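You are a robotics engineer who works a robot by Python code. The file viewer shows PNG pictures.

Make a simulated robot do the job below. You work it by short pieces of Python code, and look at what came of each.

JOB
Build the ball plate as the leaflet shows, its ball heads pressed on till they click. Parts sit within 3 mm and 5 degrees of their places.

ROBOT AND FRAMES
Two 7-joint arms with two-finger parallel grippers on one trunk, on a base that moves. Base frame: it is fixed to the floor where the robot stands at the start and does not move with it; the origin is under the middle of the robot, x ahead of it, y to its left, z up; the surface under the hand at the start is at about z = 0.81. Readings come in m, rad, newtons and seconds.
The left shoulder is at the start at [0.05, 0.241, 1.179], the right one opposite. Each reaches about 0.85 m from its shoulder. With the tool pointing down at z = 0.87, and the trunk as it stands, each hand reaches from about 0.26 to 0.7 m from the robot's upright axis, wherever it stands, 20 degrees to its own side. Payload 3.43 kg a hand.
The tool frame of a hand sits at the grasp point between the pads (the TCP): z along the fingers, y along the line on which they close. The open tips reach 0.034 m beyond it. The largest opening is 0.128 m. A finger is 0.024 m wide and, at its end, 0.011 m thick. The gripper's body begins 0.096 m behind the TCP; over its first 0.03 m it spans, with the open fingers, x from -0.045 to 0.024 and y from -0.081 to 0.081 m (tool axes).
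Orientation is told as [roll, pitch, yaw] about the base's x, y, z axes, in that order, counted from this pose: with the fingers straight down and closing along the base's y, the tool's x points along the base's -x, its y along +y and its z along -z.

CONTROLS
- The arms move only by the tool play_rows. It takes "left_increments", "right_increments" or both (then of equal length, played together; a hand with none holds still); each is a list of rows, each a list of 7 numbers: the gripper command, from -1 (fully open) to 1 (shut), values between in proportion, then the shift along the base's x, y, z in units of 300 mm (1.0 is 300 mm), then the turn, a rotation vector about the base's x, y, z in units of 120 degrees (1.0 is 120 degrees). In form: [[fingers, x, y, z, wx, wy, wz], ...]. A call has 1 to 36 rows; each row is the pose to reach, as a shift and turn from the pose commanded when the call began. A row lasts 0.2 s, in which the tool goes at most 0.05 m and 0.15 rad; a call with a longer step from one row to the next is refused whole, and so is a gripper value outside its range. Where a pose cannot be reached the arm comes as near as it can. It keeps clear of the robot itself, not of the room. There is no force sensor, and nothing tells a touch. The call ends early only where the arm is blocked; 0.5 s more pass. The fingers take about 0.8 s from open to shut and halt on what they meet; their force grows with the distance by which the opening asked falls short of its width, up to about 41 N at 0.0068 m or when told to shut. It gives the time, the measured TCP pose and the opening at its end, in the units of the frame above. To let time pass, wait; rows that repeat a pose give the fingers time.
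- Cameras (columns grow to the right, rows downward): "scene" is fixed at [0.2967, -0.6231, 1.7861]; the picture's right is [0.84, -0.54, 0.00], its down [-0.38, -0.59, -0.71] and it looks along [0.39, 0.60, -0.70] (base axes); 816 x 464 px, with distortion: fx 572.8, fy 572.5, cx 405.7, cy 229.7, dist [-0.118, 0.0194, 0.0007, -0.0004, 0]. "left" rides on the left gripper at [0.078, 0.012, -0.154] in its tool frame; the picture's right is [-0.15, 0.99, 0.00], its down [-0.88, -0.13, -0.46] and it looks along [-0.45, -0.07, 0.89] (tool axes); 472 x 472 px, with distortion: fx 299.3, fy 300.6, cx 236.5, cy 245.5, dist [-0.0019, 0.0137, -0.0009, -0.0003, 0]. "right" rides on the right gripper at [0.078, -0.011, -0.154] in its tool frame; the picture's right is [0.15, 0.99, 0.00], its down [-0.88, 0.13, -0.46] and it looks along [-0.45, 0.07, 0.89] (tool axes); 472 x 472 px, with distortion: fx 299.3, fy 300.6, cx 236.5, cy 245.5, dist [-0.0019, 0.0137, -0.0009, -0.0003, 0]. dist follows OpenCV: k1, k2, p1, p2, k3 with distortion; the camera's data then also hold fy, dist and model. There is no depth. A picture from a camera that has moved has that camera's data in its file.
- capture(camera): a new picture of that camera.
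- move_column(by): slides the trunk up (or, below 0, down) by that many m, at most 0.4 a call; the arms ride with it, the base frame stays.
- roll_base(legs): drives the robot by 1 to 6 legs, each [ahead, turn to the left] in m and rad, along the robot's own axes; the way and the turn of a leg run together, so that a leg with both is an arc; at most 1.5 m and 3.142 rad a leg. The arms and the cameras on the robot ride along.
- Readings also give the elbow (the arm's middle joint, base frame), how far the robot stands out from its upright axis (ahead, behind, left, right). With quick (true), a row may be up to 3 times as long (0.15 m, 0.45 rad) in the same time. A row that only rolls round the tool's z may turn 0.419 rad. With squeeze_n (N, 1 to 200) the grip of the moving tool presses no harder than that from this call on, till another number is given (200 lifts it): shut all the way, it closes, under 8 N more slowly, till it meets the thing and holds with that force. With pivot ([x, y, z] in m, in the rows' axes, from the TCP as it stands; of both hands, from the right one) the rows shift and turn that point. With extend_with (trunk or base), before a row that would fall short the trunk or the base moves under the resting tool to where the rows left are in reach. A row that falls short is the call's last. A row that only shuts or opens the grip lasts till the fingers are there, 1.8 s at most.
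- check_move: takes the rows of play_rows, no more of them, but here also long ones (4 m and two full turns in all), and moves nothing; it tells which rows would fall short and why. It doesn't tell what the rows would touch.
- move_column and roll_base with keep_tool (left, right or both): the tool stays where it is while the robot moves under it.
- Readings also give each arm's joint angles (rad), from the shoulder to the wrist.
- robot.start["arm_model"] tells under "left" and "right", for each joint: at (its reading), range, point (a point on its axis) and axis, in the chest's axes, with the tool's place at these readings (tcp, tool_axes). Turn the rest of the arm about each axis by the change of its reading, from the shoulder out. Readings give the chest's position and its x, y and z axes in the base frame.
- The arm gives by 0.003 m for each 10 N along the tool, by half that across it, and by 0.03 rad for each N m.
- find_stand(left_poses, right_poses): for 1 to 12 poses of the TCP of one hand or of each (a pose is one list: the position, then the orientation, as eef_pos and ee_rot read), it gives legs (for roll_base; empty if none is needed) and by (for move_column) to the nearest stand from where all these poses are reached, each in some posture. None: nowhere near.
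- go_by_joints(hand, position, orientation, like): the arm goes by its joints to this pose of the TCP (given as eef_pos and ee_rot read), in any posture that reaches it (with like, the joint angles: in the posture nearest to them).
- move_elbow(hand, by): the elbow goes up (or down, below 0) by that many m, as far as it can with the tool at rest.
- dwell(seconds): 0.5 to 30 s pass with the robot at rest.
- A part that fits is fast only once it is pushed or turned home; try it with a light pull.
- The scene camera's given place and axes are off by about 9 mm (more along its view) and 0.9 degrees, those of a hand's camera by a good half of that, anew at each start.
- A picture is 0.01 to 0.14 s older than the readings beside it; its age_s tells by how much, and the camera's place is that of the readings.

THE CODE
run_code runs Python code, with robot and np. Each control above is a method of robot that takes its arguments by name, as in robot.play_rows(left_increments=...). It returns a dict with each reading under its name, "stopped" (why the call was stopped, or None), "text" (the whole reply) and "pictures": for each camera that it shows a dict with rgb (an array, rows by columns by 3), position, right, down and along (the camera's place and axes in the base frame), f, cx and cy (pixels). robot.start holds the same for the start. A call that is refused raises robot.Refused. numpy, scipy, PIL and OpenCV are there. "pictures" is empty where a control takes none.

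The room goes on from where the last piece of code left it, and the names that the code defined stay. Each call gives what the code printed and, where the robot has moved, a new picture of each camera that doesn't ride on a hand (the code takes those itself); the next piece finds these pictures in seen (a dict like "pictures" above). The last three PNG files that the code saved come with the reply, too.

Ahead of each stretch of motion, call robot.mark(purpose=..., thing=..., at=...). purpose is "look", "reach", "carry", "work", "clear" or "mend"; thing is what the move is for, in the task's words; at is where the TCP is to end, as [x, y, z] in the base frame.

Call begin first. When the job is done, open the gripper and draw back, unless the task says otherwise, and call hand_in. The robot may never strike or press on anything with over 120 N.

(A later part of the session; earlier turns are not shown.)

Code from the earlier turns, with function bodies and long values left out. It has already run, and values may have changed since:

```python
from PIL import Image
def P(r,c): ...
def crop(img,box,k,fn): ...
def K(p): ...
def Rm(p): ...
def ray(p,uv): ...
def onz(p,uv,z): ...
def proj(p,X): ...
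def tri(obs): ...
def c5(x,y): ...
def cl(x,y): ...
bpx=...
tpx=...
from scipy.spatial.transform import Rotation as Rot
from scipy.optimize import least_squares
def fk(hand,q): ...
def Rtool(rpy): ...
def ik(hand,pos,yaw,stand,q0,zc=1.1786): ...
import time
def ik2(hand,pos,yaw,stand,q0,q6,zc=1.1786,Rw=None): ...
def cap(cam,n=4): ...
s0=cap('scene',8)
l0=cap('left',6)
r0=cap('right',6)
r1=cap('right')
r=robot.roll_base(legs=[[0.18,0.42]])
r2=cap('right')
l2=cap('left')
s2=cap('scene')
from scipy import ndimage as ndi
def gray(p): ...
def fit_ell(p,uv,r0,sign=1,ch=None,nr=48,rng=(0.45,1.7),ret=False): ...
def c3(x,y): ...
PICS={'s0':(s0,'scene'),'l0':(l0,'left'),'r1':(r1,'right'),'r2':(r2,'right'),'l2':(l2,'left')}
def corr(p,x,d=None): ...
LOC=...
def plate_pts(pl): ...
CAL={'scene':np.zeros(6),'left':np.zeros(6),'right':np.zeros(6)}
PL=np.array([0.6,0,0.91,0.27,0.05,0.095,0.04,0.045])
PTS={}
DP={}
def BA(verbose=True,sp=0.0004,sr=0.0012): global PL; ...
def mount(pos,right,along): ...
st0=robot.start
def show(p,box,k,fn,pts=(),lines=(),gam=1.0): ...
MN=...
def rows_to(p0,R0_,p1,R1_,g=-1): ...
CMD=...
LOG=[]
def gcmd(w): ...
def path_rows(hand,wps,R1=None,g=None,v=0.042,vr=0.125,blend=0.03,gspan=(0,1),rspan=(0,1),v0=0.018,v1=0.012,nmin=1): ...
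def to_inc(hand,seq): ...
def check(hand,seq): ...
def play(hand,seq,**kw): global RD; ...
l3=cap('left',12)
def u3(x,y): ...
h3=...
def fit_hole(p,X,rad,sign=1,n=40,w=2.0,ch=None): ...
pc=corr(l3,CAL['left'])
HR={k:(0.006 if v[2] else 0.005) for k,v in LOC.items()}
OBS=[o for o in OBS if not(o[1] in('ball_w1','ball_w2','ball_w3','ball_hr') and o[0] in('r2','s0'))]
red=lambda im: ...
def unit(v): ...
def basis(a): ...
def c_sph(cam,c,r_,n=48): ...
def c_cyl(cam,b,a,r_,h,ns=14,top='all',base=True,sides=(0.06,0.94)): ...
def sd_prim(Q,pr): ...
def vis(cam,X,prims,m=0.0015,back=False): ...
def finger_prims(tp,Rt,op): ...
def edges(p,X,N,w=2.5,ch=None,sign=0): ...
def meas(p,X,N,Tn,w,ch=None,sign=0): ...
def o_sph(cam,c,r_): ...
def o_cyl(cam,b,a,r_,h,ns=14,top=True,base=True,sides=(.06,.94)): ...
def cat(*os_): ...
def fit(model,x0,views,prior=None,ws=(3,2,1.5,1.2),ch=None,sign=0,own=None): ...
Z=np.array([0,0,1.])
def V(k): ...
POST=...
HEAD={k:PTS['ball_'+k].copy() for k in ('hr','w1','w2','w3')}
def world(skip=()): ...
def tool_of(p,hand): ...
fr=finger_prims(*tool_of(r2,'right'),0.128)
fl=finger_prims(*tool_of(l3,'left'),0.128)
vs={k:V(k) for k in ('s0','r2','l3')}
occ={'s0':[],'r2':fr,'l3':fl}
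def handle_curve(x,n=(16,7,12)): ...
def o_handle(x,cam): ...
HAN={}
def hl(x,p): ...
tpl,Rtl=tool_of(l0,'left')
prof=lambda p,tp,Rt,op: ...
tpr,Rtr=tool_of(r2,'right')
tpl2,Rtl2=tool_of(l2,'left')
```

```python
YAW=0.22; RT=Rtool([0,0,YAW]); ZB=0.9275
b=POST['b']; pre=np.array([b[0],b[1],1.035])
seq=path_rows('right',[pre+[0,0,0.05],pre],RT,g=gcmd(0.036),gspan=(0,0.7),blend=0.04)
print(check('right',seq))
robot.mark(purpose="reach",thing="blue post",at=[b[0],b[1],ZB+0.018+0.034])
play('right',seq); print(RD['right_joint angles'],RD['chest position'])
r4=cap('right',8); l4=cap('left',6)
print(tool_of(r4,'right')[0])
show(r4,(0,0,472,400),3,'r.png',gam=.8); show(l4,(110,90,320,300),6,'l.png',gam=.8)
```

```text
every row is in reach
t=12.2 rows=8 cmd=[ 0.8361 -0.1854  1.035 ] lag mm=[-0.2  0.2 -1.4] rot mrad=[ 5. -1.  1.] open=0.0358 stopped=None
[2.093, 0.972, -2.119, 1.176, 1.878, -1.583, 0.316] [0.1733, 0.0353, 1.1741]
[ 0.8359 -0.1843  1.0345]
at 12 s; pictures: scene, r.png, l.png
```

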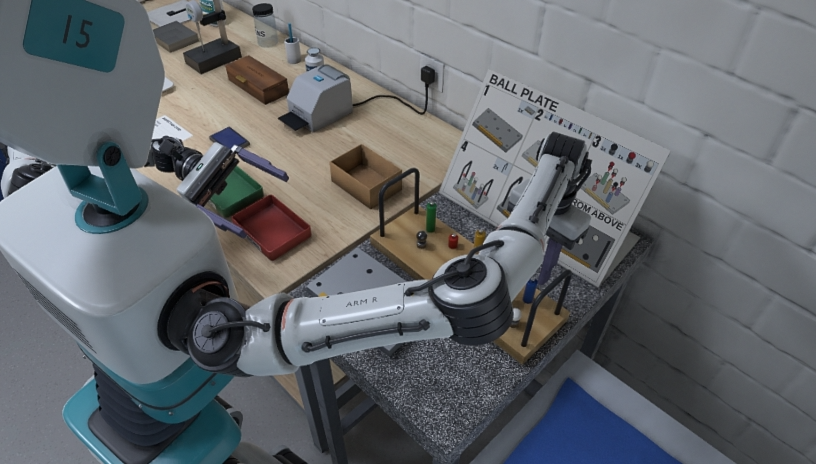

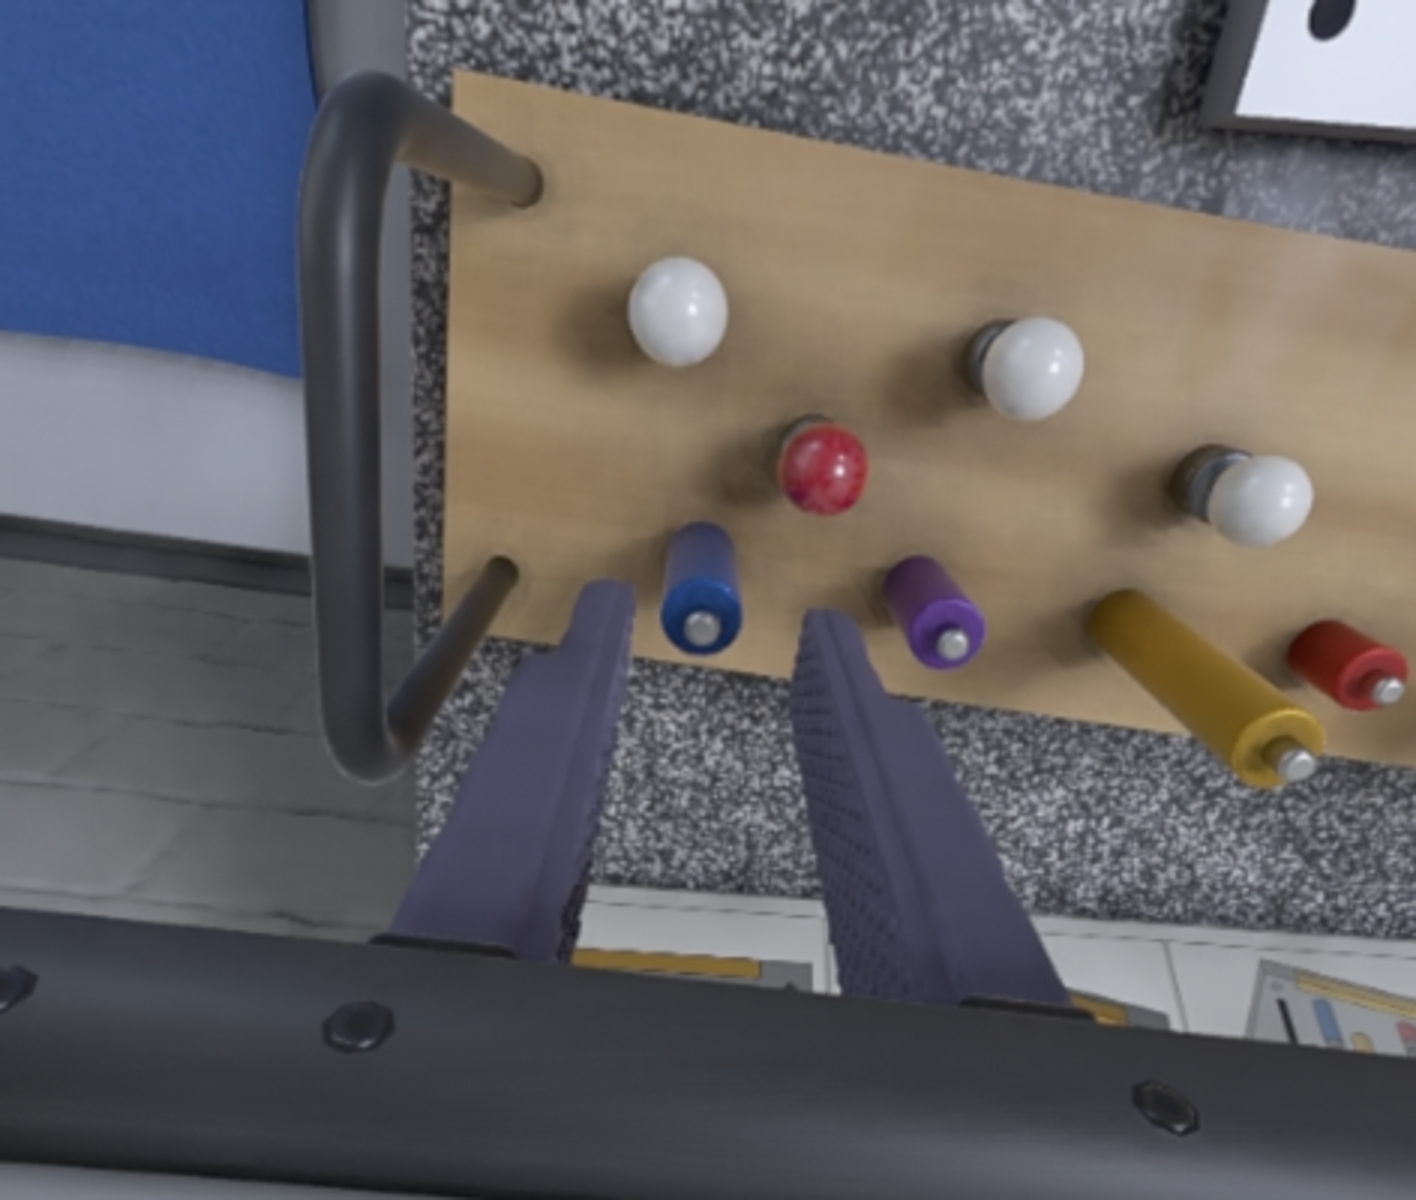

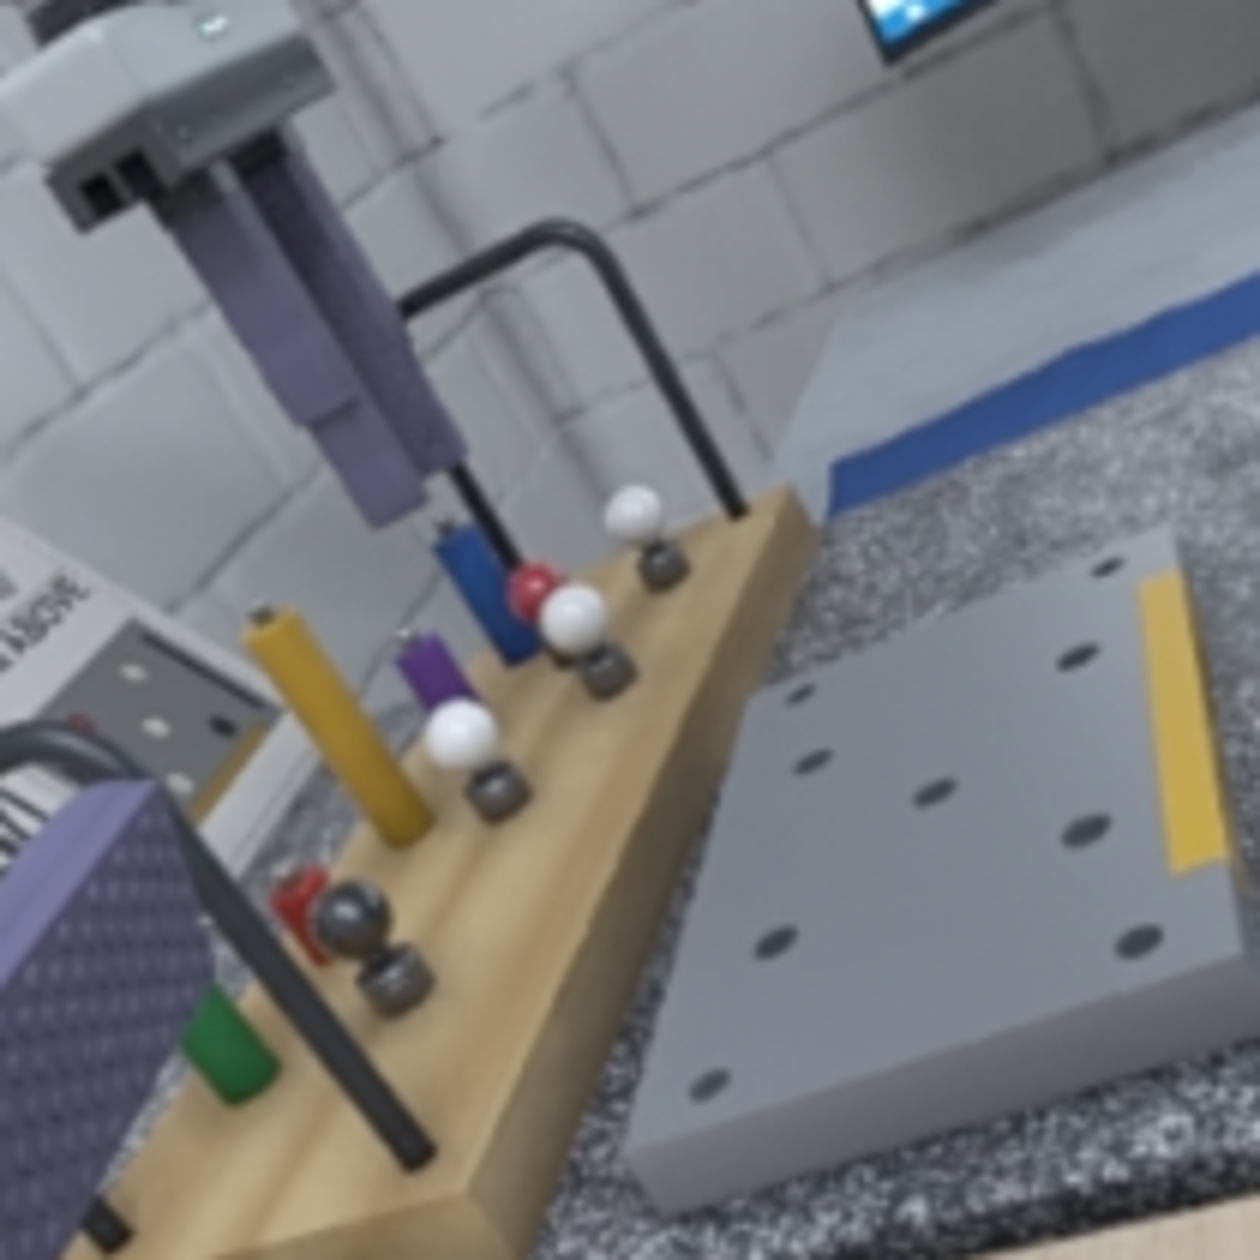

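```python
def cam_in_tool(hand,p,cal):
    q=dict(p); q['position']=MN[hand][0].copy(); q['right'],q['down'],q['along']=MN[hand][1].T; return corr(q,cal)
def o_fing(op,e,xw=.012,zt=.034,near=True):
    X=[];N=[];Tn=[]
    for sg in (1,-1):
        y=sg*(op/2+e)
        for z in np.linspace(-.04,zt-.004,14): X.append((-xw,y,z));N.append((-1,-sg,0));Tn.append((0,0,1))
        for x in np.linspace(-xw+.003,xw-.003,8): X.append((x,y,zt));N.append((0,-sg,1));Tn.append((1,0,0))
        for t in np.linspace(.0012,.004,4): X.append((xw,y+sg*t,zt));N.append((1,0,1));Tn.append((0,1,0))
    return np.array(X,float),np.array(N,float),np.array(Tn,float)
FP=[(r0,.1281),(r1,.1281),(r2,.1281),(r4,.0358)]
c0=CAL['right'].copy(); x=np.r_[c0,0.001]
# coarse start from hand-picked corners
man=[(.1281,(.012,-1),(60+550.5/7-.5,170+106.5/7-.5)),(.1281,(-.012,-1),(60+555.5/7-.5,170+345.5/7-.5)),(.1281,(.012,1),(310+193.5/7-.5,190+157.5/7-.5)),(.1281,(-.012,1),(310+130.5/7-.5,190+375.5/7-.5)),(.0358,(.012,-1),c3(634,585)),(.0358,(.012,1),c3(806,612)),(.0358,(-.012,1),c3(791,683))]
pri=lambda x:np.r_[(x[:6]-c0)/np.array([.003,.003,.003,.003,.003,.003]),x[6]/.002]
x=least_squares(lambda x:np.r_[np.ravel([(proj(cam_in_tool('right',r2,x[:6]),[a,sg*(op/2+x[6]),.034])[0]-uv)/.5 for op,(a,sg),uv in man]),pri(x)],x,x_scale=1e-3); print(x.x*1000,x.fun.round(1)); x=x.x
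for w in (2,1.5,1.2):
    FM=[]
    for p,op in FP:
        E,n,g,ok=meas(cam_in_tool('right',p,x[:6]),*o_fing(op,x[6]),w); FM.append((p,op,E,n,np.clip(g/12,0,1)*ok))
    fres=lambda c,e:np.concatenate([((proj(cam_in_tool('right',p,c),o_fing(op,e)[0])-E)*n).sum(1)*wt for p,op,E,n,wt in FM])
    res=least_squares(lambda x:np.r_[fres(x[:6],x[6])/.4,pri(x)],x,x_scale=1e-3,loss='cauchy'); x=res.x; print(x*1000,np.median(np.abs(fres(x[:6],x[6]))))
print(fres(x[:6],x[6]).reshape(4,2,-1).round(1))
xf=x.copy()
pt=cam_in_tool('right',r4,x[:6])
show(r4,(170,160,320,300),9,'r.png',pts=proj(pt,o_fing(.0358,x[6])[0]),gam=.7)
```

```text
[-1.232   3.7154  0.4335 -8.1778 -0.222   7.1514  1.8311] [ 1.4 -1.4  0.7 -0.8 -0.5 -2.8 -2.3 -1.8 -1.5 -2.1  2.4 -4.1 -0.5 13.7 -0.5  0.  -0.6 -0.8 -0.5  1.   0.9]
[-1.6356  4.7792  4.5582  1.2736  2.6951  6.6516  0.7741] 0.2168572499801821
[-1.8881  4.6444  5.1507  1.1656  3.8805  5.6258  0.618 ] 0.21949121921266773
[-2.0629  4.7385  5.4883  1.8301  4.6738  5.5487  0.5269] 0.20253939225024947
[[[-0.4  0.2  0.1 -0.2 -0.6 -0.5 -0.2 -0.1  0.1  0.1  0.1  0.1  0.2  0.2 -0.  -0.3 -0.4 -0.1 -0.1 -0.2 -0.2 -0.3  0.2  0.1  0.2  0.3]
  [ 0.  -0.4  0.1  0.2  0.   0.3  0.2  0.2  0.3  0.1  0.3  0.4  0.2  0.4 -0.  -0.2 -0.  -0.  -0.1 -0.  -0.3  0.1  0.5  0.4  0.5  0.1]]

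 [[-1.  -0.2 -0.2  0.2 -0.  -0.  -0.1 -0.9  0.5  0.6 -0.   0.1  0.5  0.6  0.4  0.1 -0.  -0.1 -0.8 -0.2  0.1 -0.1  0.  -1.1 -0.5  0.5]
  [-0.1 -0.3  0.   0.1 -0.2  0.1  0.  -0.1  0.3 -0.   0.3  0.4  0.2  0.4 -0.  -0.3 -0.  -0.1 -0.1 -0.  -0.3  0.1  0.5  0.4  0.5  0.1]]

 [[-0.  -0.1 -0.1  0.2  0.   0.2  0.1  0.2  0.5  0.3  0.4  0.5  0.5  0.1 -0.6 -0.  -0.3  0.1  0.2  0.2 -0.  -0.1  0.5  0.3  0.2  0. ]
  [-0.1 -0.5  0.3 -0.   0.1  0.2  0.2  0.2  0.3 -0.   0.3  0.5  0.1  0.4 -0.1 -0.1 -0.  -0.  -0.1 -0.   0.3 -0.6  0.4  0.3  0.4  0.1]]

 [[ 0.1 -0.4 -0.3  0.2  0.2  0.1  0.2  0.6  0.6 -0.6  0.1  0.8  1.   0.3 -0.  -0.5 -0.1  0.1 -0.  -0.3 -0.  -0.3  0.4  0.3  0.1 -0.2]
  [-0.7 -0.9  0.4 -0.9 -0.   0.4 -0.6 -0.7 -0.7 -0.  -0.2 -0.  -0.  -0.  -0.3 -0.2 -0.3 -0.4 -0.6 -0.3 -0.9 -0.1  0.1  0.1  0.2 -0.1]]]
at 12 s; pictures: r.png
```

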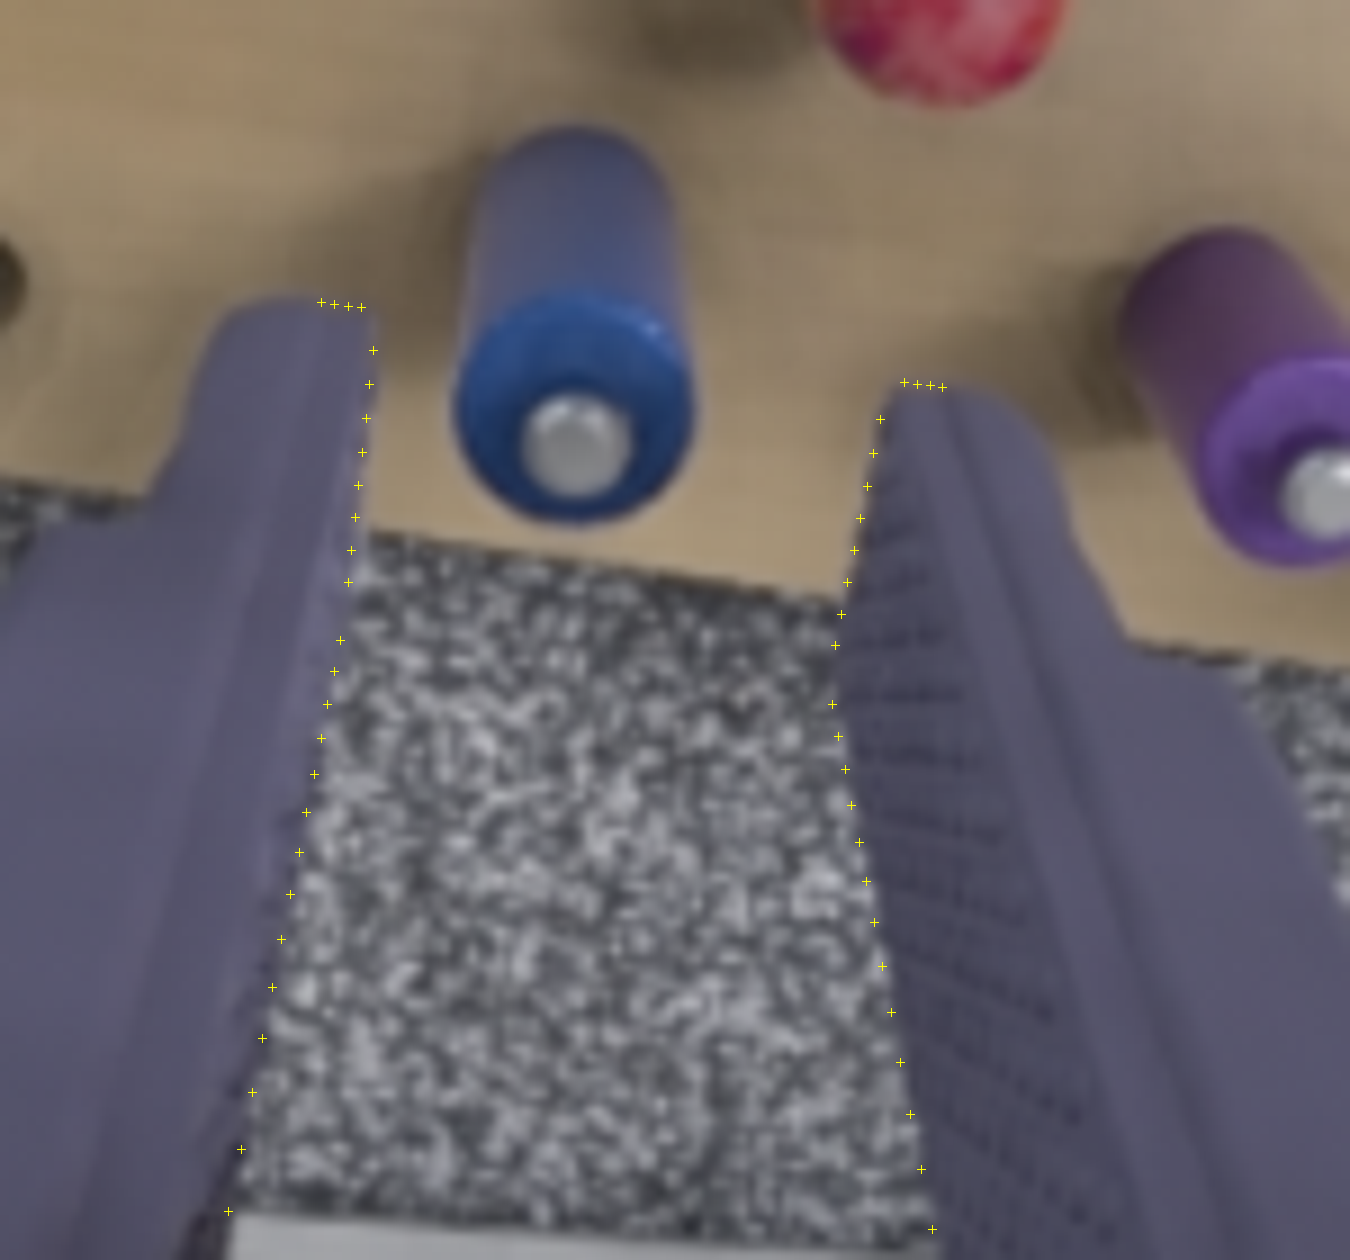

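```python
from scipy.sparse import lil_matrix
def o_circ(c,r_,n=24,a=Z):
    u,v=basis(a); th=np.arange(n)*2*np.pi/n; N=np.outer(np.cos(th),u)+np.outer(np.sin(th),v); return c+N*r_,N,np.cross(a,N)
def o_plate(x,cam):
    pts=plate_pts(np.r_[x[:4],.05,.095,.04,.045]); return cat(*[o_circ(pts[k],x[4] if LOC[k][2] else x[5],16) for k in LOC])
MODEL={'plate':o_plate,'post':lambda x,cam:o_cyl(cam,x[:3],Z,x[4],x[3],ns=10),'ball':lambda x,cam:tuple(a[::2] for a in o_sph(cam,x[:3],x[3])),'handle':lambda x,cam:tuple(a[::2] for a in o_handle(x,cam))}
OBJ={'plate':['plate',np.r_[PL[:4],.006,.005]]}
for k in POST: OBJ[k]=['post',POST[k].copy()]
for k in HEAD: OBJ[k]=['ball',np.r_[HEAD[k],.0112]]
for k in HAN: OBJ['H'+k]=['handle',HAN[k].copy()]
def oprior(k,x):
    if OBJ[k][0]=='handle': return np.array([(x[2]-x[7]-0.9335)/1e-4,x[8]/.02,x[9]/.02])
    return np.zeros(0)
def prims_of(objs,skip=None):
    pr=[]
    for k in objs:
        t,x=OBJ[k]
        if t=='post':
            if k!=skip: pr.append(('c',x[:3],Z,x[4],x[3]))
            pr.append(('c',x[:3]+Z*(x[3]+.002),Z,.003,.006))
        elif t=='ball' and k!=skip: pr+=[('s',x[:3],x[3]),('c',x[:3]-Z*.028,Z,.0095,.013)]
        elif t=='handle' and k!=skip:
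            Cc=handle_curve(x)[0]; ii=[0,15,20,len(Cc)-21,len(Cc)-16,len(Cc)-1]
            for i,j in zip(ii,ii[1:]): pr.append(('c',Cc[i],unit(Cc[j]-Cc[i]),.005,np.linalg.norm(Cc[j]-Cc[i])))
    return pr
def hand_pic(p,hand,rd=None):
    """picture with its nominal camera pose averaged with the TCP reading"""
    tp,Rt=tool_of(p,hand)
    if rd is not None:
        tp=(tp+np.array(rd[hand+'_eef_pos']))/2; Rt=Rot.from_matrix([Rt,Rtool(rd[hand+'_ee_rot'])]).mean().as_matrix()
    if 'spl' not in p: p['spl']=[ndi.spline_filter(p['img'][...,c],3) for c in range(3)]
    q=dict(p); q['position']=tp+Rt@MN[hand][0]; q['right'],q['down'],q['along']=(Rt@MN[hand][1]).T; q['tool']=(tp,Rt); return q
ALL=list(OBJ)
s0['spl']=[ndi.spline_filter(s0['img'][...,c],3) for c in range(3)]
hp={'l0':hand_pic(l0,'left',st0),'r1':hand_pic(r1,'right'),'r2':hand_pic(r2,'right',r),'l3':hand_pic(l3,'left',LOG[0][3]),'r4':hand_pic(r4,'right',RD)}
VW={'s0':dict(p=s0,cam='scene',objs=ALL,occ=[]),
    'l0':dict(p=hp['l0'],cam='left',objs=['plate'],occ=finger_prims(*hp['l0']['tool'],.128)),
    'r2':dict(p=hp['r2'],cam='right',objs=ALL,occ=finger_prims(*hp['r2']['tool'],.128)),
    'l3':dict(p=hp['l3'],cam='left',objs=ALL,occ=finger_prims(*hp['l3']['tool'],.128)),
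    'r4':dict(p=hp['r4'],cam='right',objs=ALL,occ=finger_prims(*hp['r4']['tool'],.036))}
for k in VW: VW[k]['d']=np.zeros(6)
FG=np.array([xf[6],.012,.034]); CAL['right']=xf[:6].copy()
def VV(k): v=VW[k]; return corr(v['p'],CAL[v['cam']],v['d'])
def measure_view(p,objs,occ,w,only=None):
    M={}
    for k in (only or objs):
        t,x=OBJ[k]; X,N,Tn=MODEL[t](x,p['position'])
        if (((X-p['position'])@p['along'])<0.03).any(): continue
        kw=dict(ch=lambda im:im.mean(-1),sign=1) if t in('plate','handle') else {}
        E,n,g,ok=meas(p,X,N,Tn,w,**kw)
        if ok.any(): ok[ok]=vis(p['position'],X[ok],occ+prims_of(objs,k),m=0.002)
        if ok.sum()>=6: M[k]=(E,n,np.clip(g/12,0,1)*ok*(2 if t=='plate' else 1))
    return M
def eres(p,t,x,m): return ((proj(p,MODEL[t](x,p['position'])[0])-m[0])*m[1]).sum(1)*m[2]
def locate(p,cam,objs,occ,ws=(5,3,2,1.3),d0=None,sp=.0008,sr=.002,only=None,quiet=False):
    """camera pose of one picture from the known things in it"""
    d=np.zeros(6) if d0 is None else d0.copy()
    for w in ws:
        M=measure_view(corr(p,CAL[cam],d),objs,occ,w,only)
        f=lambda d:np.concatenate([eres(corr(p,CAL[cam],d),*OBJ[k],M[k])/(.5 if w<2.5 else 1.2) for k in M]+[d/np.array([sp]*3+[sr]*3)])
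        d=least_squares(f,d,x_scale=1e-3,loss='cauchy',f_scale=1.0,max_nfev=15).x
    q=corr(p,CAL[cam],d)
    if not quiet: print(cam,'pose shift',(d*1000).round(1),{k:(int((M[k][2]>0).sum()),round(float(np.median(np.abs(eres(q,*OBJ[k],M[k])[M[k][2]>0]))),2)) for k in M})
    return q,d
def joint(w=1.5,sp=.0004,sr=.0012):
    global FG
    Ms={k:measure_view(VV(k),VW[k]['objs'],VW[k]['occ'],w) for k in VW}
    blocks={('c',c):CAL[c] for c in CAL}; blocks['fg']=FG
    for k in VW:
        if VW[k]['cam']!='scene': blocks['d',k]=VW[k]['d']
    for k in OBJ:
        if any(k in M for M in Ms.values()): blocks['o',k]=OBJ[k][1]
    terms=[]
    for v in VW:
        for k in Ms[v]:
            dep=[('c',VW[v]['cam']),('o',k)]+([('d',v)] if ('d',v) in blocks else [])
            terms.append((dep,lambda c,o,d=None,v=v,k=k:eres(corr(VW[v]['p'],c,d),OBJ[k][0],o,Ms[v][k])/.45,True))
        if ('d',v) in blocks: terms.append(([('d',v)],lambda d:d/np.array([sp]*3+[sr]*3),False))
    for k in OBJ:
        if ('o',k) in blocks: x0=OBJ[k][1].copy(); terms.append(([('o',k)],lambda x,k=k,x0=x0:np.r_[oprior(k,x),(x-x0)/.02],False))
    terms.append(([('c','scene')],lambda c:c/np.array([.006,.006,.012,.011,.011,.011]),False))
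    for h in('left','right'): terms.append(([('c',h)],lambda c:c/np.array([.0035,.0035,.006,.007,.007,.007]),False))
    terms.append((['fg'],lambda g:(g-[0,.012,.034])/np.array([.002,.0004,.0008]),False))
    for p,op,E,n,wt in FM: terms.append(([('c','right'),'fg'],lambda c,g,p=p,op=op,E=E,n=n,wt=wt:((proj(cam_in_tool('right',p,c),o_fing(op,*g)[0])-E)*n).sum(1)*wt/(1.2 if op>.1 else .7),True))
    off={};n=0
    for b in blocks: off[b]=n; n+=len(blocks[b]); blocks[b]=blocks[b].copy()
    for it in range(5):
        H=np.zeros((n,n)); gv=np.zeros(n); cost=0
        for dep,fn,rob in terms:
            a=[blocks[b] for b in dep]; r0_=fn(*a); J=[];ix=[]
            for i,b in enumerate(dep):
                for j in range(len(a[i])):
                    aa=list(a); aa[i]=a[i].copy(); aa[i][j]+=1e-6; J.append((fn(*aa)-r0_)/1e-6); ix.append(off[b]+j)
            J=np.array(J).T; wt=1/(1+r0_**2) if rob else np.ones(len(r0_)); H[np.ix_(ix,ix)]+=J.T@(J*wt[:,None]); gv[ix]+=J.T@(wt*r0_); cost+=(wt*r0_**2).sum()
        dx=-np.linalg.solve(H,gv)
        for b in blocks: blocks[b]=blocks[b]+dx[off[b]:off[b]+len(blocks[b])]
    sd=np.sqrt(np.diag(np.linalg.inv(H)))
    for b,x in blocks.items():
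        if b=='fg': FG=x
        elif b[0]=='c': CAL[b[1]]=x
        elif b[0]=='d': VW[b[1]]['d']=x
        else: OBJ[b[1]][1]=x
    return {b:(blocks[b],sd[off[b]:off[b]+len(blocks[b])]) for b in blocks},cost
for k in ('r2','r4','l3','l0'):
    v=VW[k]; _,v['d']=locate(v['p'],v['cam'],v['objs'],v['occ'],ws=(8,6,4,3,2,1.5),sp=.004,sr=.006)
t=time.time(); joint(2); B,cost=joint(1.3); print(cost,time.time()-t)
for b,(x,sd) in B.items(): print(b,(x*1000).round(1),'+-',(sd[:6]*1000).round(1))
```

```text
right pose shift [-2.9  1.2  1.6 -0.2 -7.5 -1.2] {'plate': (144, 0.19), 'b': (44, 0.11), 'p': (45, 0.1), 'y': (41, 0.24), 'r': (45, 0.2), 'g': (22, 0.15), 'hr': (22, 0.3), 'w1': (24, 0.1), 'w2': (24, 0.1), 'w3': (7, 0.1), 'HL': (20, 0.11), 'HR': (8, 0.28)}
right pose shift [-2.  -0.   1.5  5.  -4.8  3.7] {'plate': (9, 0.19), 'b': (50, 0.39), 'p': (47, 0.4), 'y': (37, 0.29), 'r': (45, 0.3), 'hr': (24, 0.4), 'w1': (24, 0.19), 'w2': (24, 0.25), 'w3': (24, 0.3), 'HR': (40, 0.4)}
left pose shift [-0.1  0.1  0.2  0.6 -0.5  0.9] {'plate': (144, 0.2), 'b': (34, 0.15), 'p': (23, 0.11), 'y': (44, 0.11), 'r': (26, 0.11), 'g': (19, 0.01), 'hr': (16, 0.5), 'w1': (24, 0.2), 'w2': (24, 0.19), 'w3': (20, 0.15), 'hb': (22, 0.42), 'HL': (33, 0.1), 'HR': (50, 0.09)}
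left pose shift [ 0.6 -0.3  0.9  0.5  1.2  1.3] {'plate': (109, 0.19)}
361.0025772656098 8.219363451004028
('c', 'scene') [ -5.1   8.4  -8.4 -15.1  -7.  -12.6] +- [1.4 1.4 0.7 1.3 1.3 0.8]
('c', 'left') [-1.6 -0.2  6.9  0.4  6.9  0.3] +- [0.5 0.6 0.6 1.2 1.2 1.2]
('c', 'right') [-2.   3.6  5.6 -4.7  4.2  5.2] +- [0.2 0.3 0.6 1.3 1.1 0.9]
fg [ 0.4 11.7 34. ] +- [0.1 0.1 0.6]
('d', 'l0') [ 0.   0.  -0.   0.2  0.4  0.5] +- [0.4 0.4 0.4 1.  1.1 1. ]
('d', 'r2') [-0.  -0.  -0.2 -0.3 -0.4 -1.9] +- [0.3 0.3 0.3 0.9 0.9 0.8]
('d', 'l3') [ 0.   0.   0.   0.5 -0.2  0.1] +- [0.4 0.4 0.4 1.1 1.  1. ]
('d', 'r4') [-0.   0.   0.2  0.4  0.4  1.5] +- [0.3 0.3 0.3 0.9 1.  0.8]
('o', 'plate') [592.9 -17.1 921.1 287.8   5.9   5. ] +- [0.4 0.3 0.6 0.9 0.  0. ]
('o', 'b') [ 837.5 -186.6  925.8   53.7    9.7] +- [0.4 0.3 0.7 0.4 0.1]
('o', 'p') [ 824.2 -123.   925.4   39.1    9.7] +- [0.4 0.3 0.7 0.5 0.1]
('o', 'y') [810.9 -59.5 925.2  84.1   9.7] +- [0.4 0.3 0.6 0.4 0.1]
('o', 'r') [797.2   4.  925.6  24.3   9.6] +- [0.4 0.4 0.7 0.3 0.1]
('o', 'g') [784.1  67.6 925.5  69.5   9.5] +- [0.4 0.4 0.7 0.6 0.1]
('o', 'hr') [ 799.3 -168.4  952.6   11.3] +- [0.4 0.3 0.7 0.1]
('o', 'w1') [766.4 -60.4 953.7  11.3] +- [0.4 0.3 0.6 0.1]
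('o', 'w2') [ 759.9 -131.   953.4   11.4] +- [0.4 0.3 0.6 0.1]
('o', 'w3') [ 778.6 -214.6  953.1   11.4] +- [0.4 0.3 0.7 0.1]
('o', 'hb') [742.3  38.5 953.1  10.8] +- [0.5 0.4 0.7 0.1]
('o', 'HL') [ 737.8  117.  1053.   208.6   50.    20.1    4.5  119.5    1.3   -2. ] +- [0.5 0.4 0.6 3.9 0.2 0.9]
('o', 'HR') [ 815.5 -250.2 1053.   206.6   50.1   20.6    4.6  119.5   -0.2    0.9] +- [0.4 0.3 0.7 1.9 0.1 0.6]
at 12 s; pictures: none, as the robot has not moved
```

```python
def tool_from(q,hand='right'):
    c=cam_in_tool(hand,q,CAL[hand]); Rt=Rm(q)@Rm(c).T; return q['position']-Rt@c['position'],Rt
def report(q):
    tp,Rt=tool_from(q); e=tp-CMD['right'][0]; er=Rot.from_matrix(Rt@CMD['right'][1].T).as_rotvec()
    print('tool',tp,'minus cmd mm',(e*1000).round(2),'rot mrad',(er*1000).round(1)); return tp,Rt,e,er
tp,Rt,e,er=report(VV('r4'))
t2,R2=tool_from(VV('r2')); print('r2',t2-[0.6868,-0.1163,1.16],Rot.from_matrix(R2@Rtool([0,0,.214]).T).as_rotvec())
ZB=0.9255; ZP=OBJ['plate'][1][2]
b=OBJ['b'][1]; print('post in tool',Rt.T@(b[:3]+Z*.04-tp))
want=np.array([b[0],b[1],ZB+0.018+0.034]); tgt=want-e
Rc=Rot.from_rotvec(-er*[1,1,0]).as_matrix()@CMD['right'][1]
seq=path_rows('right',[[tgt[0],tgt[1],1.022],tgt],Rc,v=0.025,v1=0.008,blend=0.01,rspan=(0,.4))
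robot.mark(purpose="reach",thing="blue post",at=list(map(float,want)))
play('right',seq)
r5=cap('right',6); hp['r5']=hand_pic(r5,'right',RD)
q,d=locate(hp['r5'],'right',ALL,finger_prims(*hp['r5']['tool'],.036)); tp,Rt,e,er=report(q); print('post in tool',Rt.T@(b[:3]+Z*.04-tp))
show(r5,(130,100,350,320),6,'r.png',gam=.8)
```

```text
tool [ 0.8358 -0.1846  1.0342] minus cmd mm [-0.32  0.83 -0.75] rot mrad [5.7 0.4 3.4]
r2 [ 0.     -0.0003  0.0003] [ 0.0036 -0.0005 -0.0016]
post in tool [-0.0012 -0.0027  0.0684]
t=13.4 rows=4 cmd=[ 0.8378 -0.1874  0.9783] lag mm=[ 0.4 -0.1 -1.2] rot mrad=[ 5. -2.  1.] open=0.0358 stopped=None
right pose shift [-0.1  1.2 -0.3  0.4 -0.4 -0. ] {'b': (47, 0.19), 'p': (31, 0.09), 'y': (29, 0.11), 'hr': (23, 0.2), 'w1': (9, 0.4), 'w2': (23, 0.19), 'w3': (24, 0.09), 'HR': (23, 0.3)}
tool [ 0.838  -0.1867  0.9778] minus cmd mm [ 0.11  0.75 -0.5 ] rot mrad [ 5.2 -2.1  2.6]
post in tool [0.0004 0.0002 0.0119]
at 13 s; pictures: scene, r.png
```

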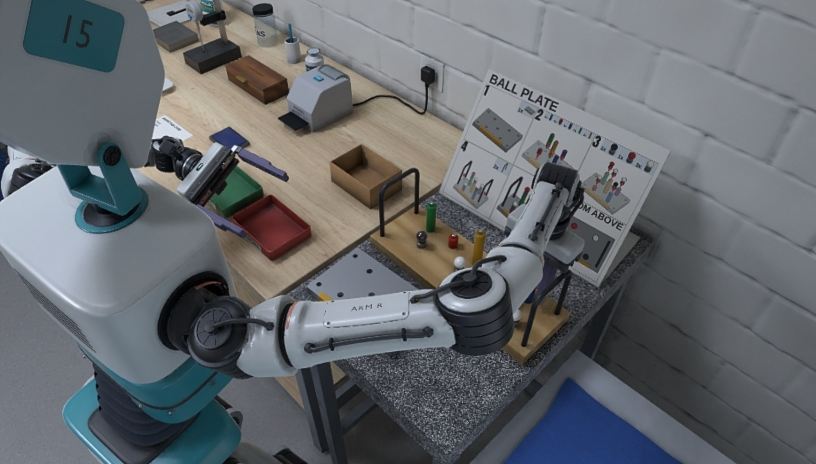

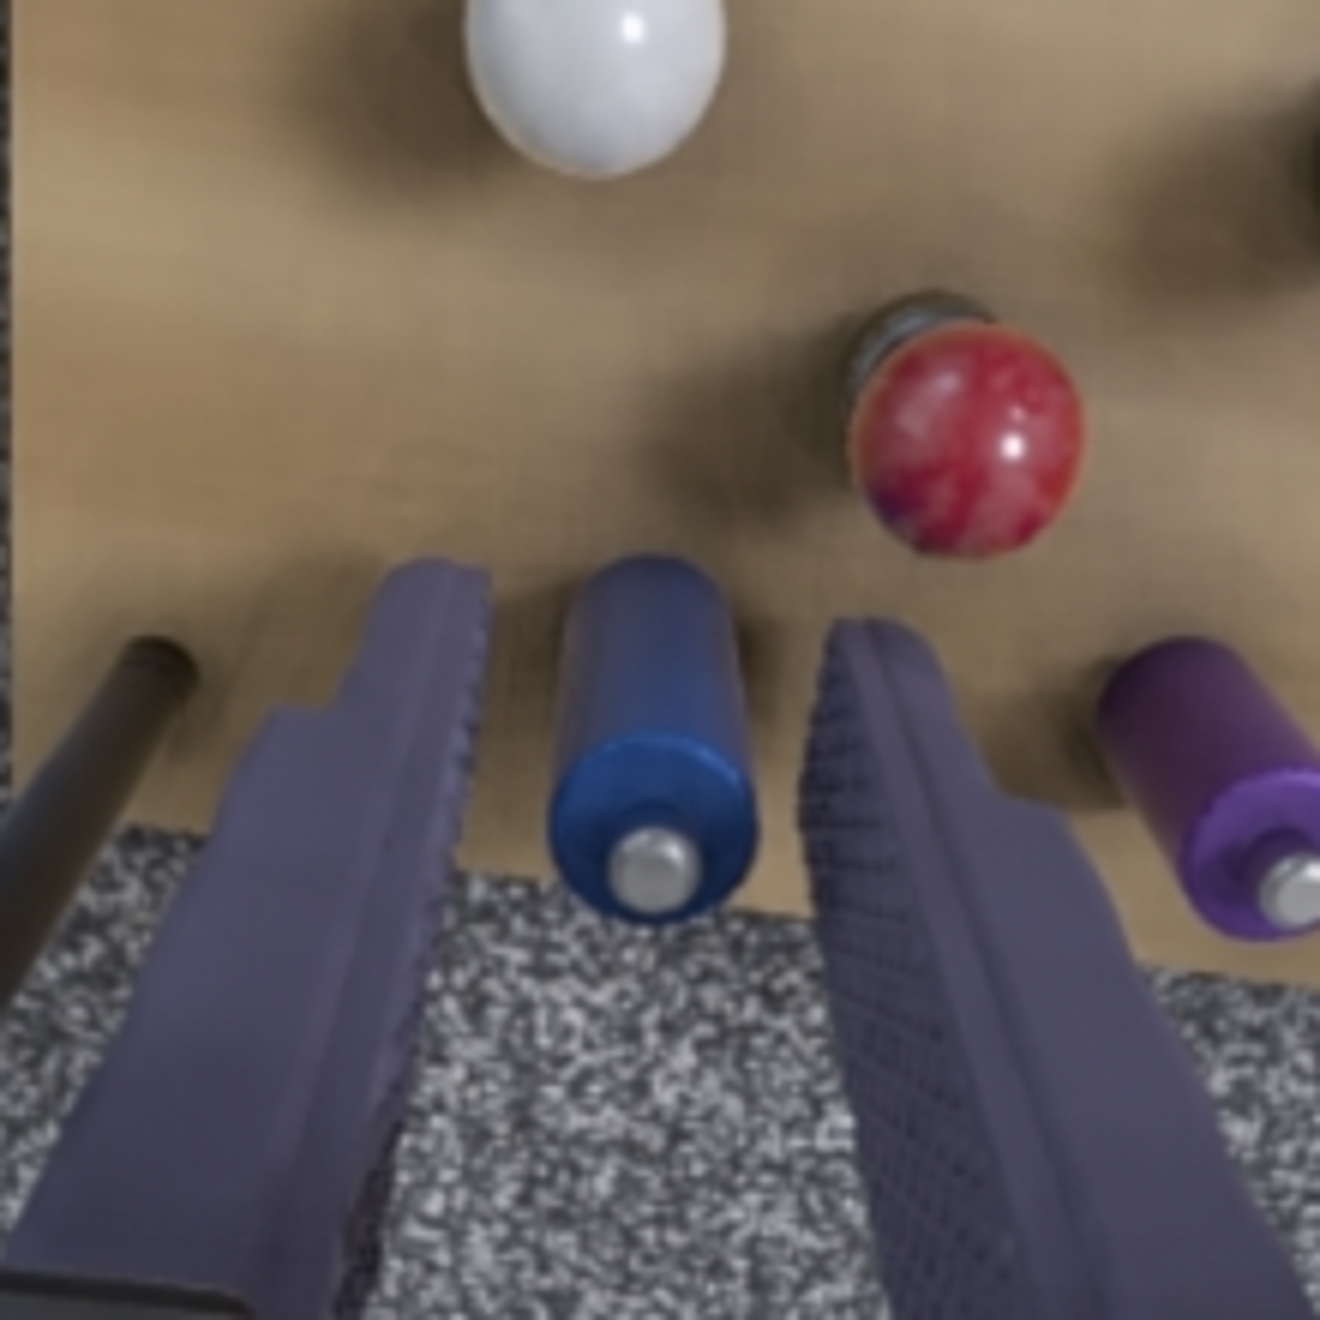

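```python
VW['r5']=dict(p=hp['r5'],cam='right',objs=ALL,occ=finger_prims(*hp['r5']['tool'],.036),d=d)
def grip(g,**kw): return play('right',[(g,CMD['right'][0].copy(),CMD['right'][1].copy())],**kw)
grip(1)
r6=cap('right',6); hp['r6']=hand_pic(r6,'right',RD)
rest=[k for k in ALL if k!='b']
q,d=locate(hp['r6'],'right',ALL,finger_prims(*hp['r6']['tool'],.018),only=rest); tp,Rt,e,er=report(q); print('post in tool',Rt.T@(b[:3]-tp))
l6=cap('left',4); ql6,_=locate(hand_pic(l6,'left',RD),'left',ALL,VW['l3']['occ']+finger_prims(tp,Rt,.018),only=rest,d0=VW['l3']['d'])
a=show(q,(170,160,310,300),7,None,pts=proj(q,o_cyl(q['position'],b[:3],Z,b[4],b[3])[0]),gam=.8)
bb=show(ql6,(140,120,280,260),7,None,pts=proj(ql6,o_cyl(ql6['position'],b[:3],Z,b[4],b[3],ns=3,top=False)[0]),gam=.8)
Image.fromarray(np.hstack([a,bb])).save('r.png')
```

```text
t=14.2 rows=1 cmd=[ 0.8378 -0.1874  0.9783] lag mm=[ 0.4 -0.2 -1.2] rot mrad=[ 5. -2.  1.] open=0.0185 stopped=None
right pose shift [-0.1  1.3 -0.3 -0.1 -0.3  0.3] {'p': (45, 0.12), 'y': (29, 0.19), 'hr': (24, 0.29), 'w1': (9, 0.41), 'w2': (23, 0.13), 'w3': (24, 0.09), 'HR': (35, 0.31)}
tool [ 0.8378 -0.1867  0.9778] minus cmd mm [ 0.01  0.69 -0.45] rot mrad [ 4.9 -2.2  2.9]
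post in tool [0.0004 0.0003 0.052 ]
left pose shift [-0.5 -0.3  0.1  1.8 -0.3  0.1] {'plate': (144, 0.2), 'p': (23, 0.11), 'y': (44, 0.1), 'r': (27, 0.2), 'g': (20, 0.0), 'hr': (14, 0.36), 'w1': (24, 0.2), 'w2': (22, 0.2), 'w3': (20, 0.15), 'hb': (23, 0.3), 'HL': (33, 0.1), 'HR': (34, 0.11)}
at 14 s; pictures: scene, r.png
```

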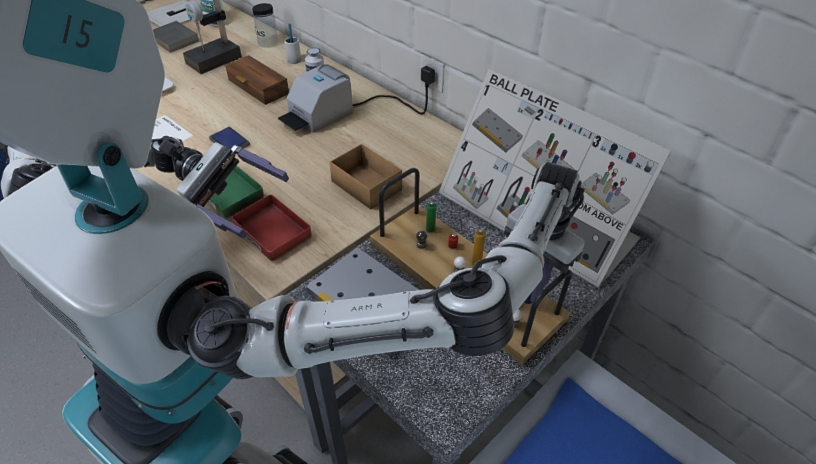

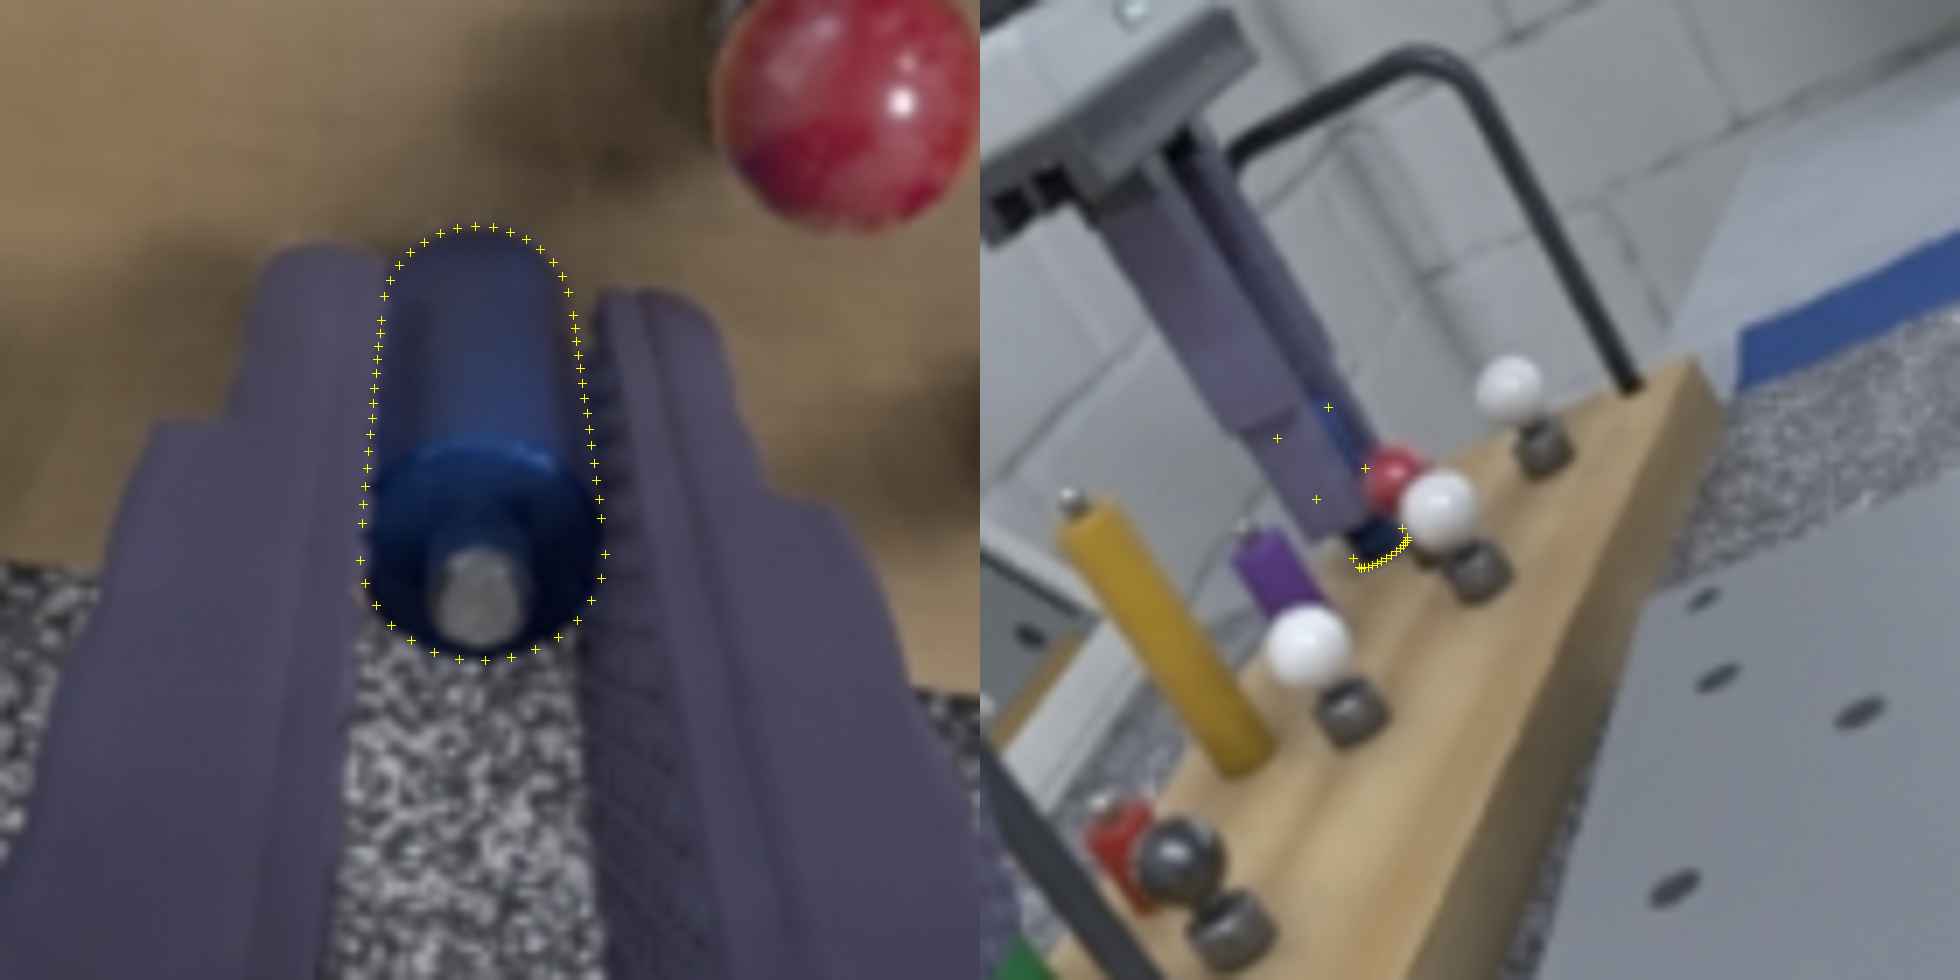

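```python
def holes_w(): return plate_pts(np.r_[OBJ['plate'][1][:4],.05,.095,.04,.045])
INH=Rt.T@(b[:3]-tp); AXH=Rt.T@Z; Rgr=Rt.copy()
H=holes_w()['blue']; p0=CMD['right'][0]
hov=H+Z*0.030-Rt@INH-e
seq=path_rows('right',[p0+Z*0.078,[hov[0],hov[1],p0[2]+0.078],hov],blend=0.04,v0=0.008,v1=0.01)
print(check('right',seq))
robot.mark(purpose="carry",thing="blue post",at=list(map(float,hov-Z*0.03)))
play('right',seq); print(RD['right_joint angles'],RD['chest position'])
def look(objs,op,only=None,n=6,quiet=False):
    """both hand cameras, located on the known things"""
    pr=hand_pic(cap('right',n),'right',RD); pl=hand_pic(cap('left',n),'left',RD)
    oc=finger_prims(*pr['tool'],op)+held_prims(*pr['tool'])
    q,d=locate(pr,'right',objs,oc,only=only,quiet=quiet); tp,Rt,e,er=report(q)
    ocl=VW['l3']['occ']+finger_prims(tp,Rt,op)+held_prims(tp,Rt)
    ql,dl=locate(pl,'left',objs,ocl,only=only,d0=VW['l3']['d'],sp=.001,sr=.003,quiet=True)
    return dict(q=q,ql=ql,tp=tp,Rt=Rt,e=e,er=er,vr=dict(p=pr,cam='right',objs=list(objs),occ=oc,d=d),vl=dict(p=pl,cam='left',objs=list(objs),occ=ocl,d=dl),op=op)
HELD=[('c',INH-AXH*.018,AXH,.0097,.08)]
def held_prims(tp,Rt): return [(h[0],tp+Rt@h[1],Rt@h[2],h[3],h[4]) if h[0]=='c' else ('s',tp+Rt@h[1],h[2]) for h in HELD]
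K1=look(rest,.0185)
def duo(Kk,X,pts=None,half=45,k=10,fn='r.png',ptsl=None,gam=.75):
    ims=[]
    for p,pp,hf in ((Kk['q'],pts,half),(Kk['ql'],pts if ptsl is None else ptsl,half*2//3)):
        c=proj(p,X)[0].round().astype(int); kk=k*half//hf
        im=show(p,(c[0]-hf,c[1]-hf,c[0]+hf,c[1]+hf),kk,None,pts=proj(p,pp(p['position'])) if pp is not None else (),gam=gam); ims.append(np.array(im.resize((2*half*k,2*half*k))))
    Image.fromarray(np.hstack(ims)).save(fn)
base=K1['tp']+K1['Rt']@INH; print('base-hole',base-H)
duo(K1,base,lambda cam:np.r_[o_cyl(cam,base,K1['Rt']@AXH,.0096,.054,ns=3,top=False)[0][::2],o_circ(H,.006,8)[0]])
show(K1['q'],(0,0,472,400),3,'z.png')
```

```text
every row is in reach
t=17.4 rows=14 cmd=[ 0.5677 -0.0725  1.0035] lag mm=[ 0.4  0.6 -0.6] rot mrad=[ 5. -2.  1.] open=0.0185 stopped=None
[2.293, 1.138, -2.105, 2.335, 1.868, -1.478, 1.295] [0.1745, 0.0358, 1.1737]
right pose shift [ 0.5  0.5  0.3  0.3 -0.2  1. ] {'plate': (80, 0.37)}
tool [ 0.568  -0.0727  1.0038] minus cmd mm [ 0.26 -0.26  0.28] rot mrad [ 4.8 -1.4  2.2]
base-hole [ 0.0002 -0.001   0.0307]
at 17 s; pictures: scene, r.png, z.png
```

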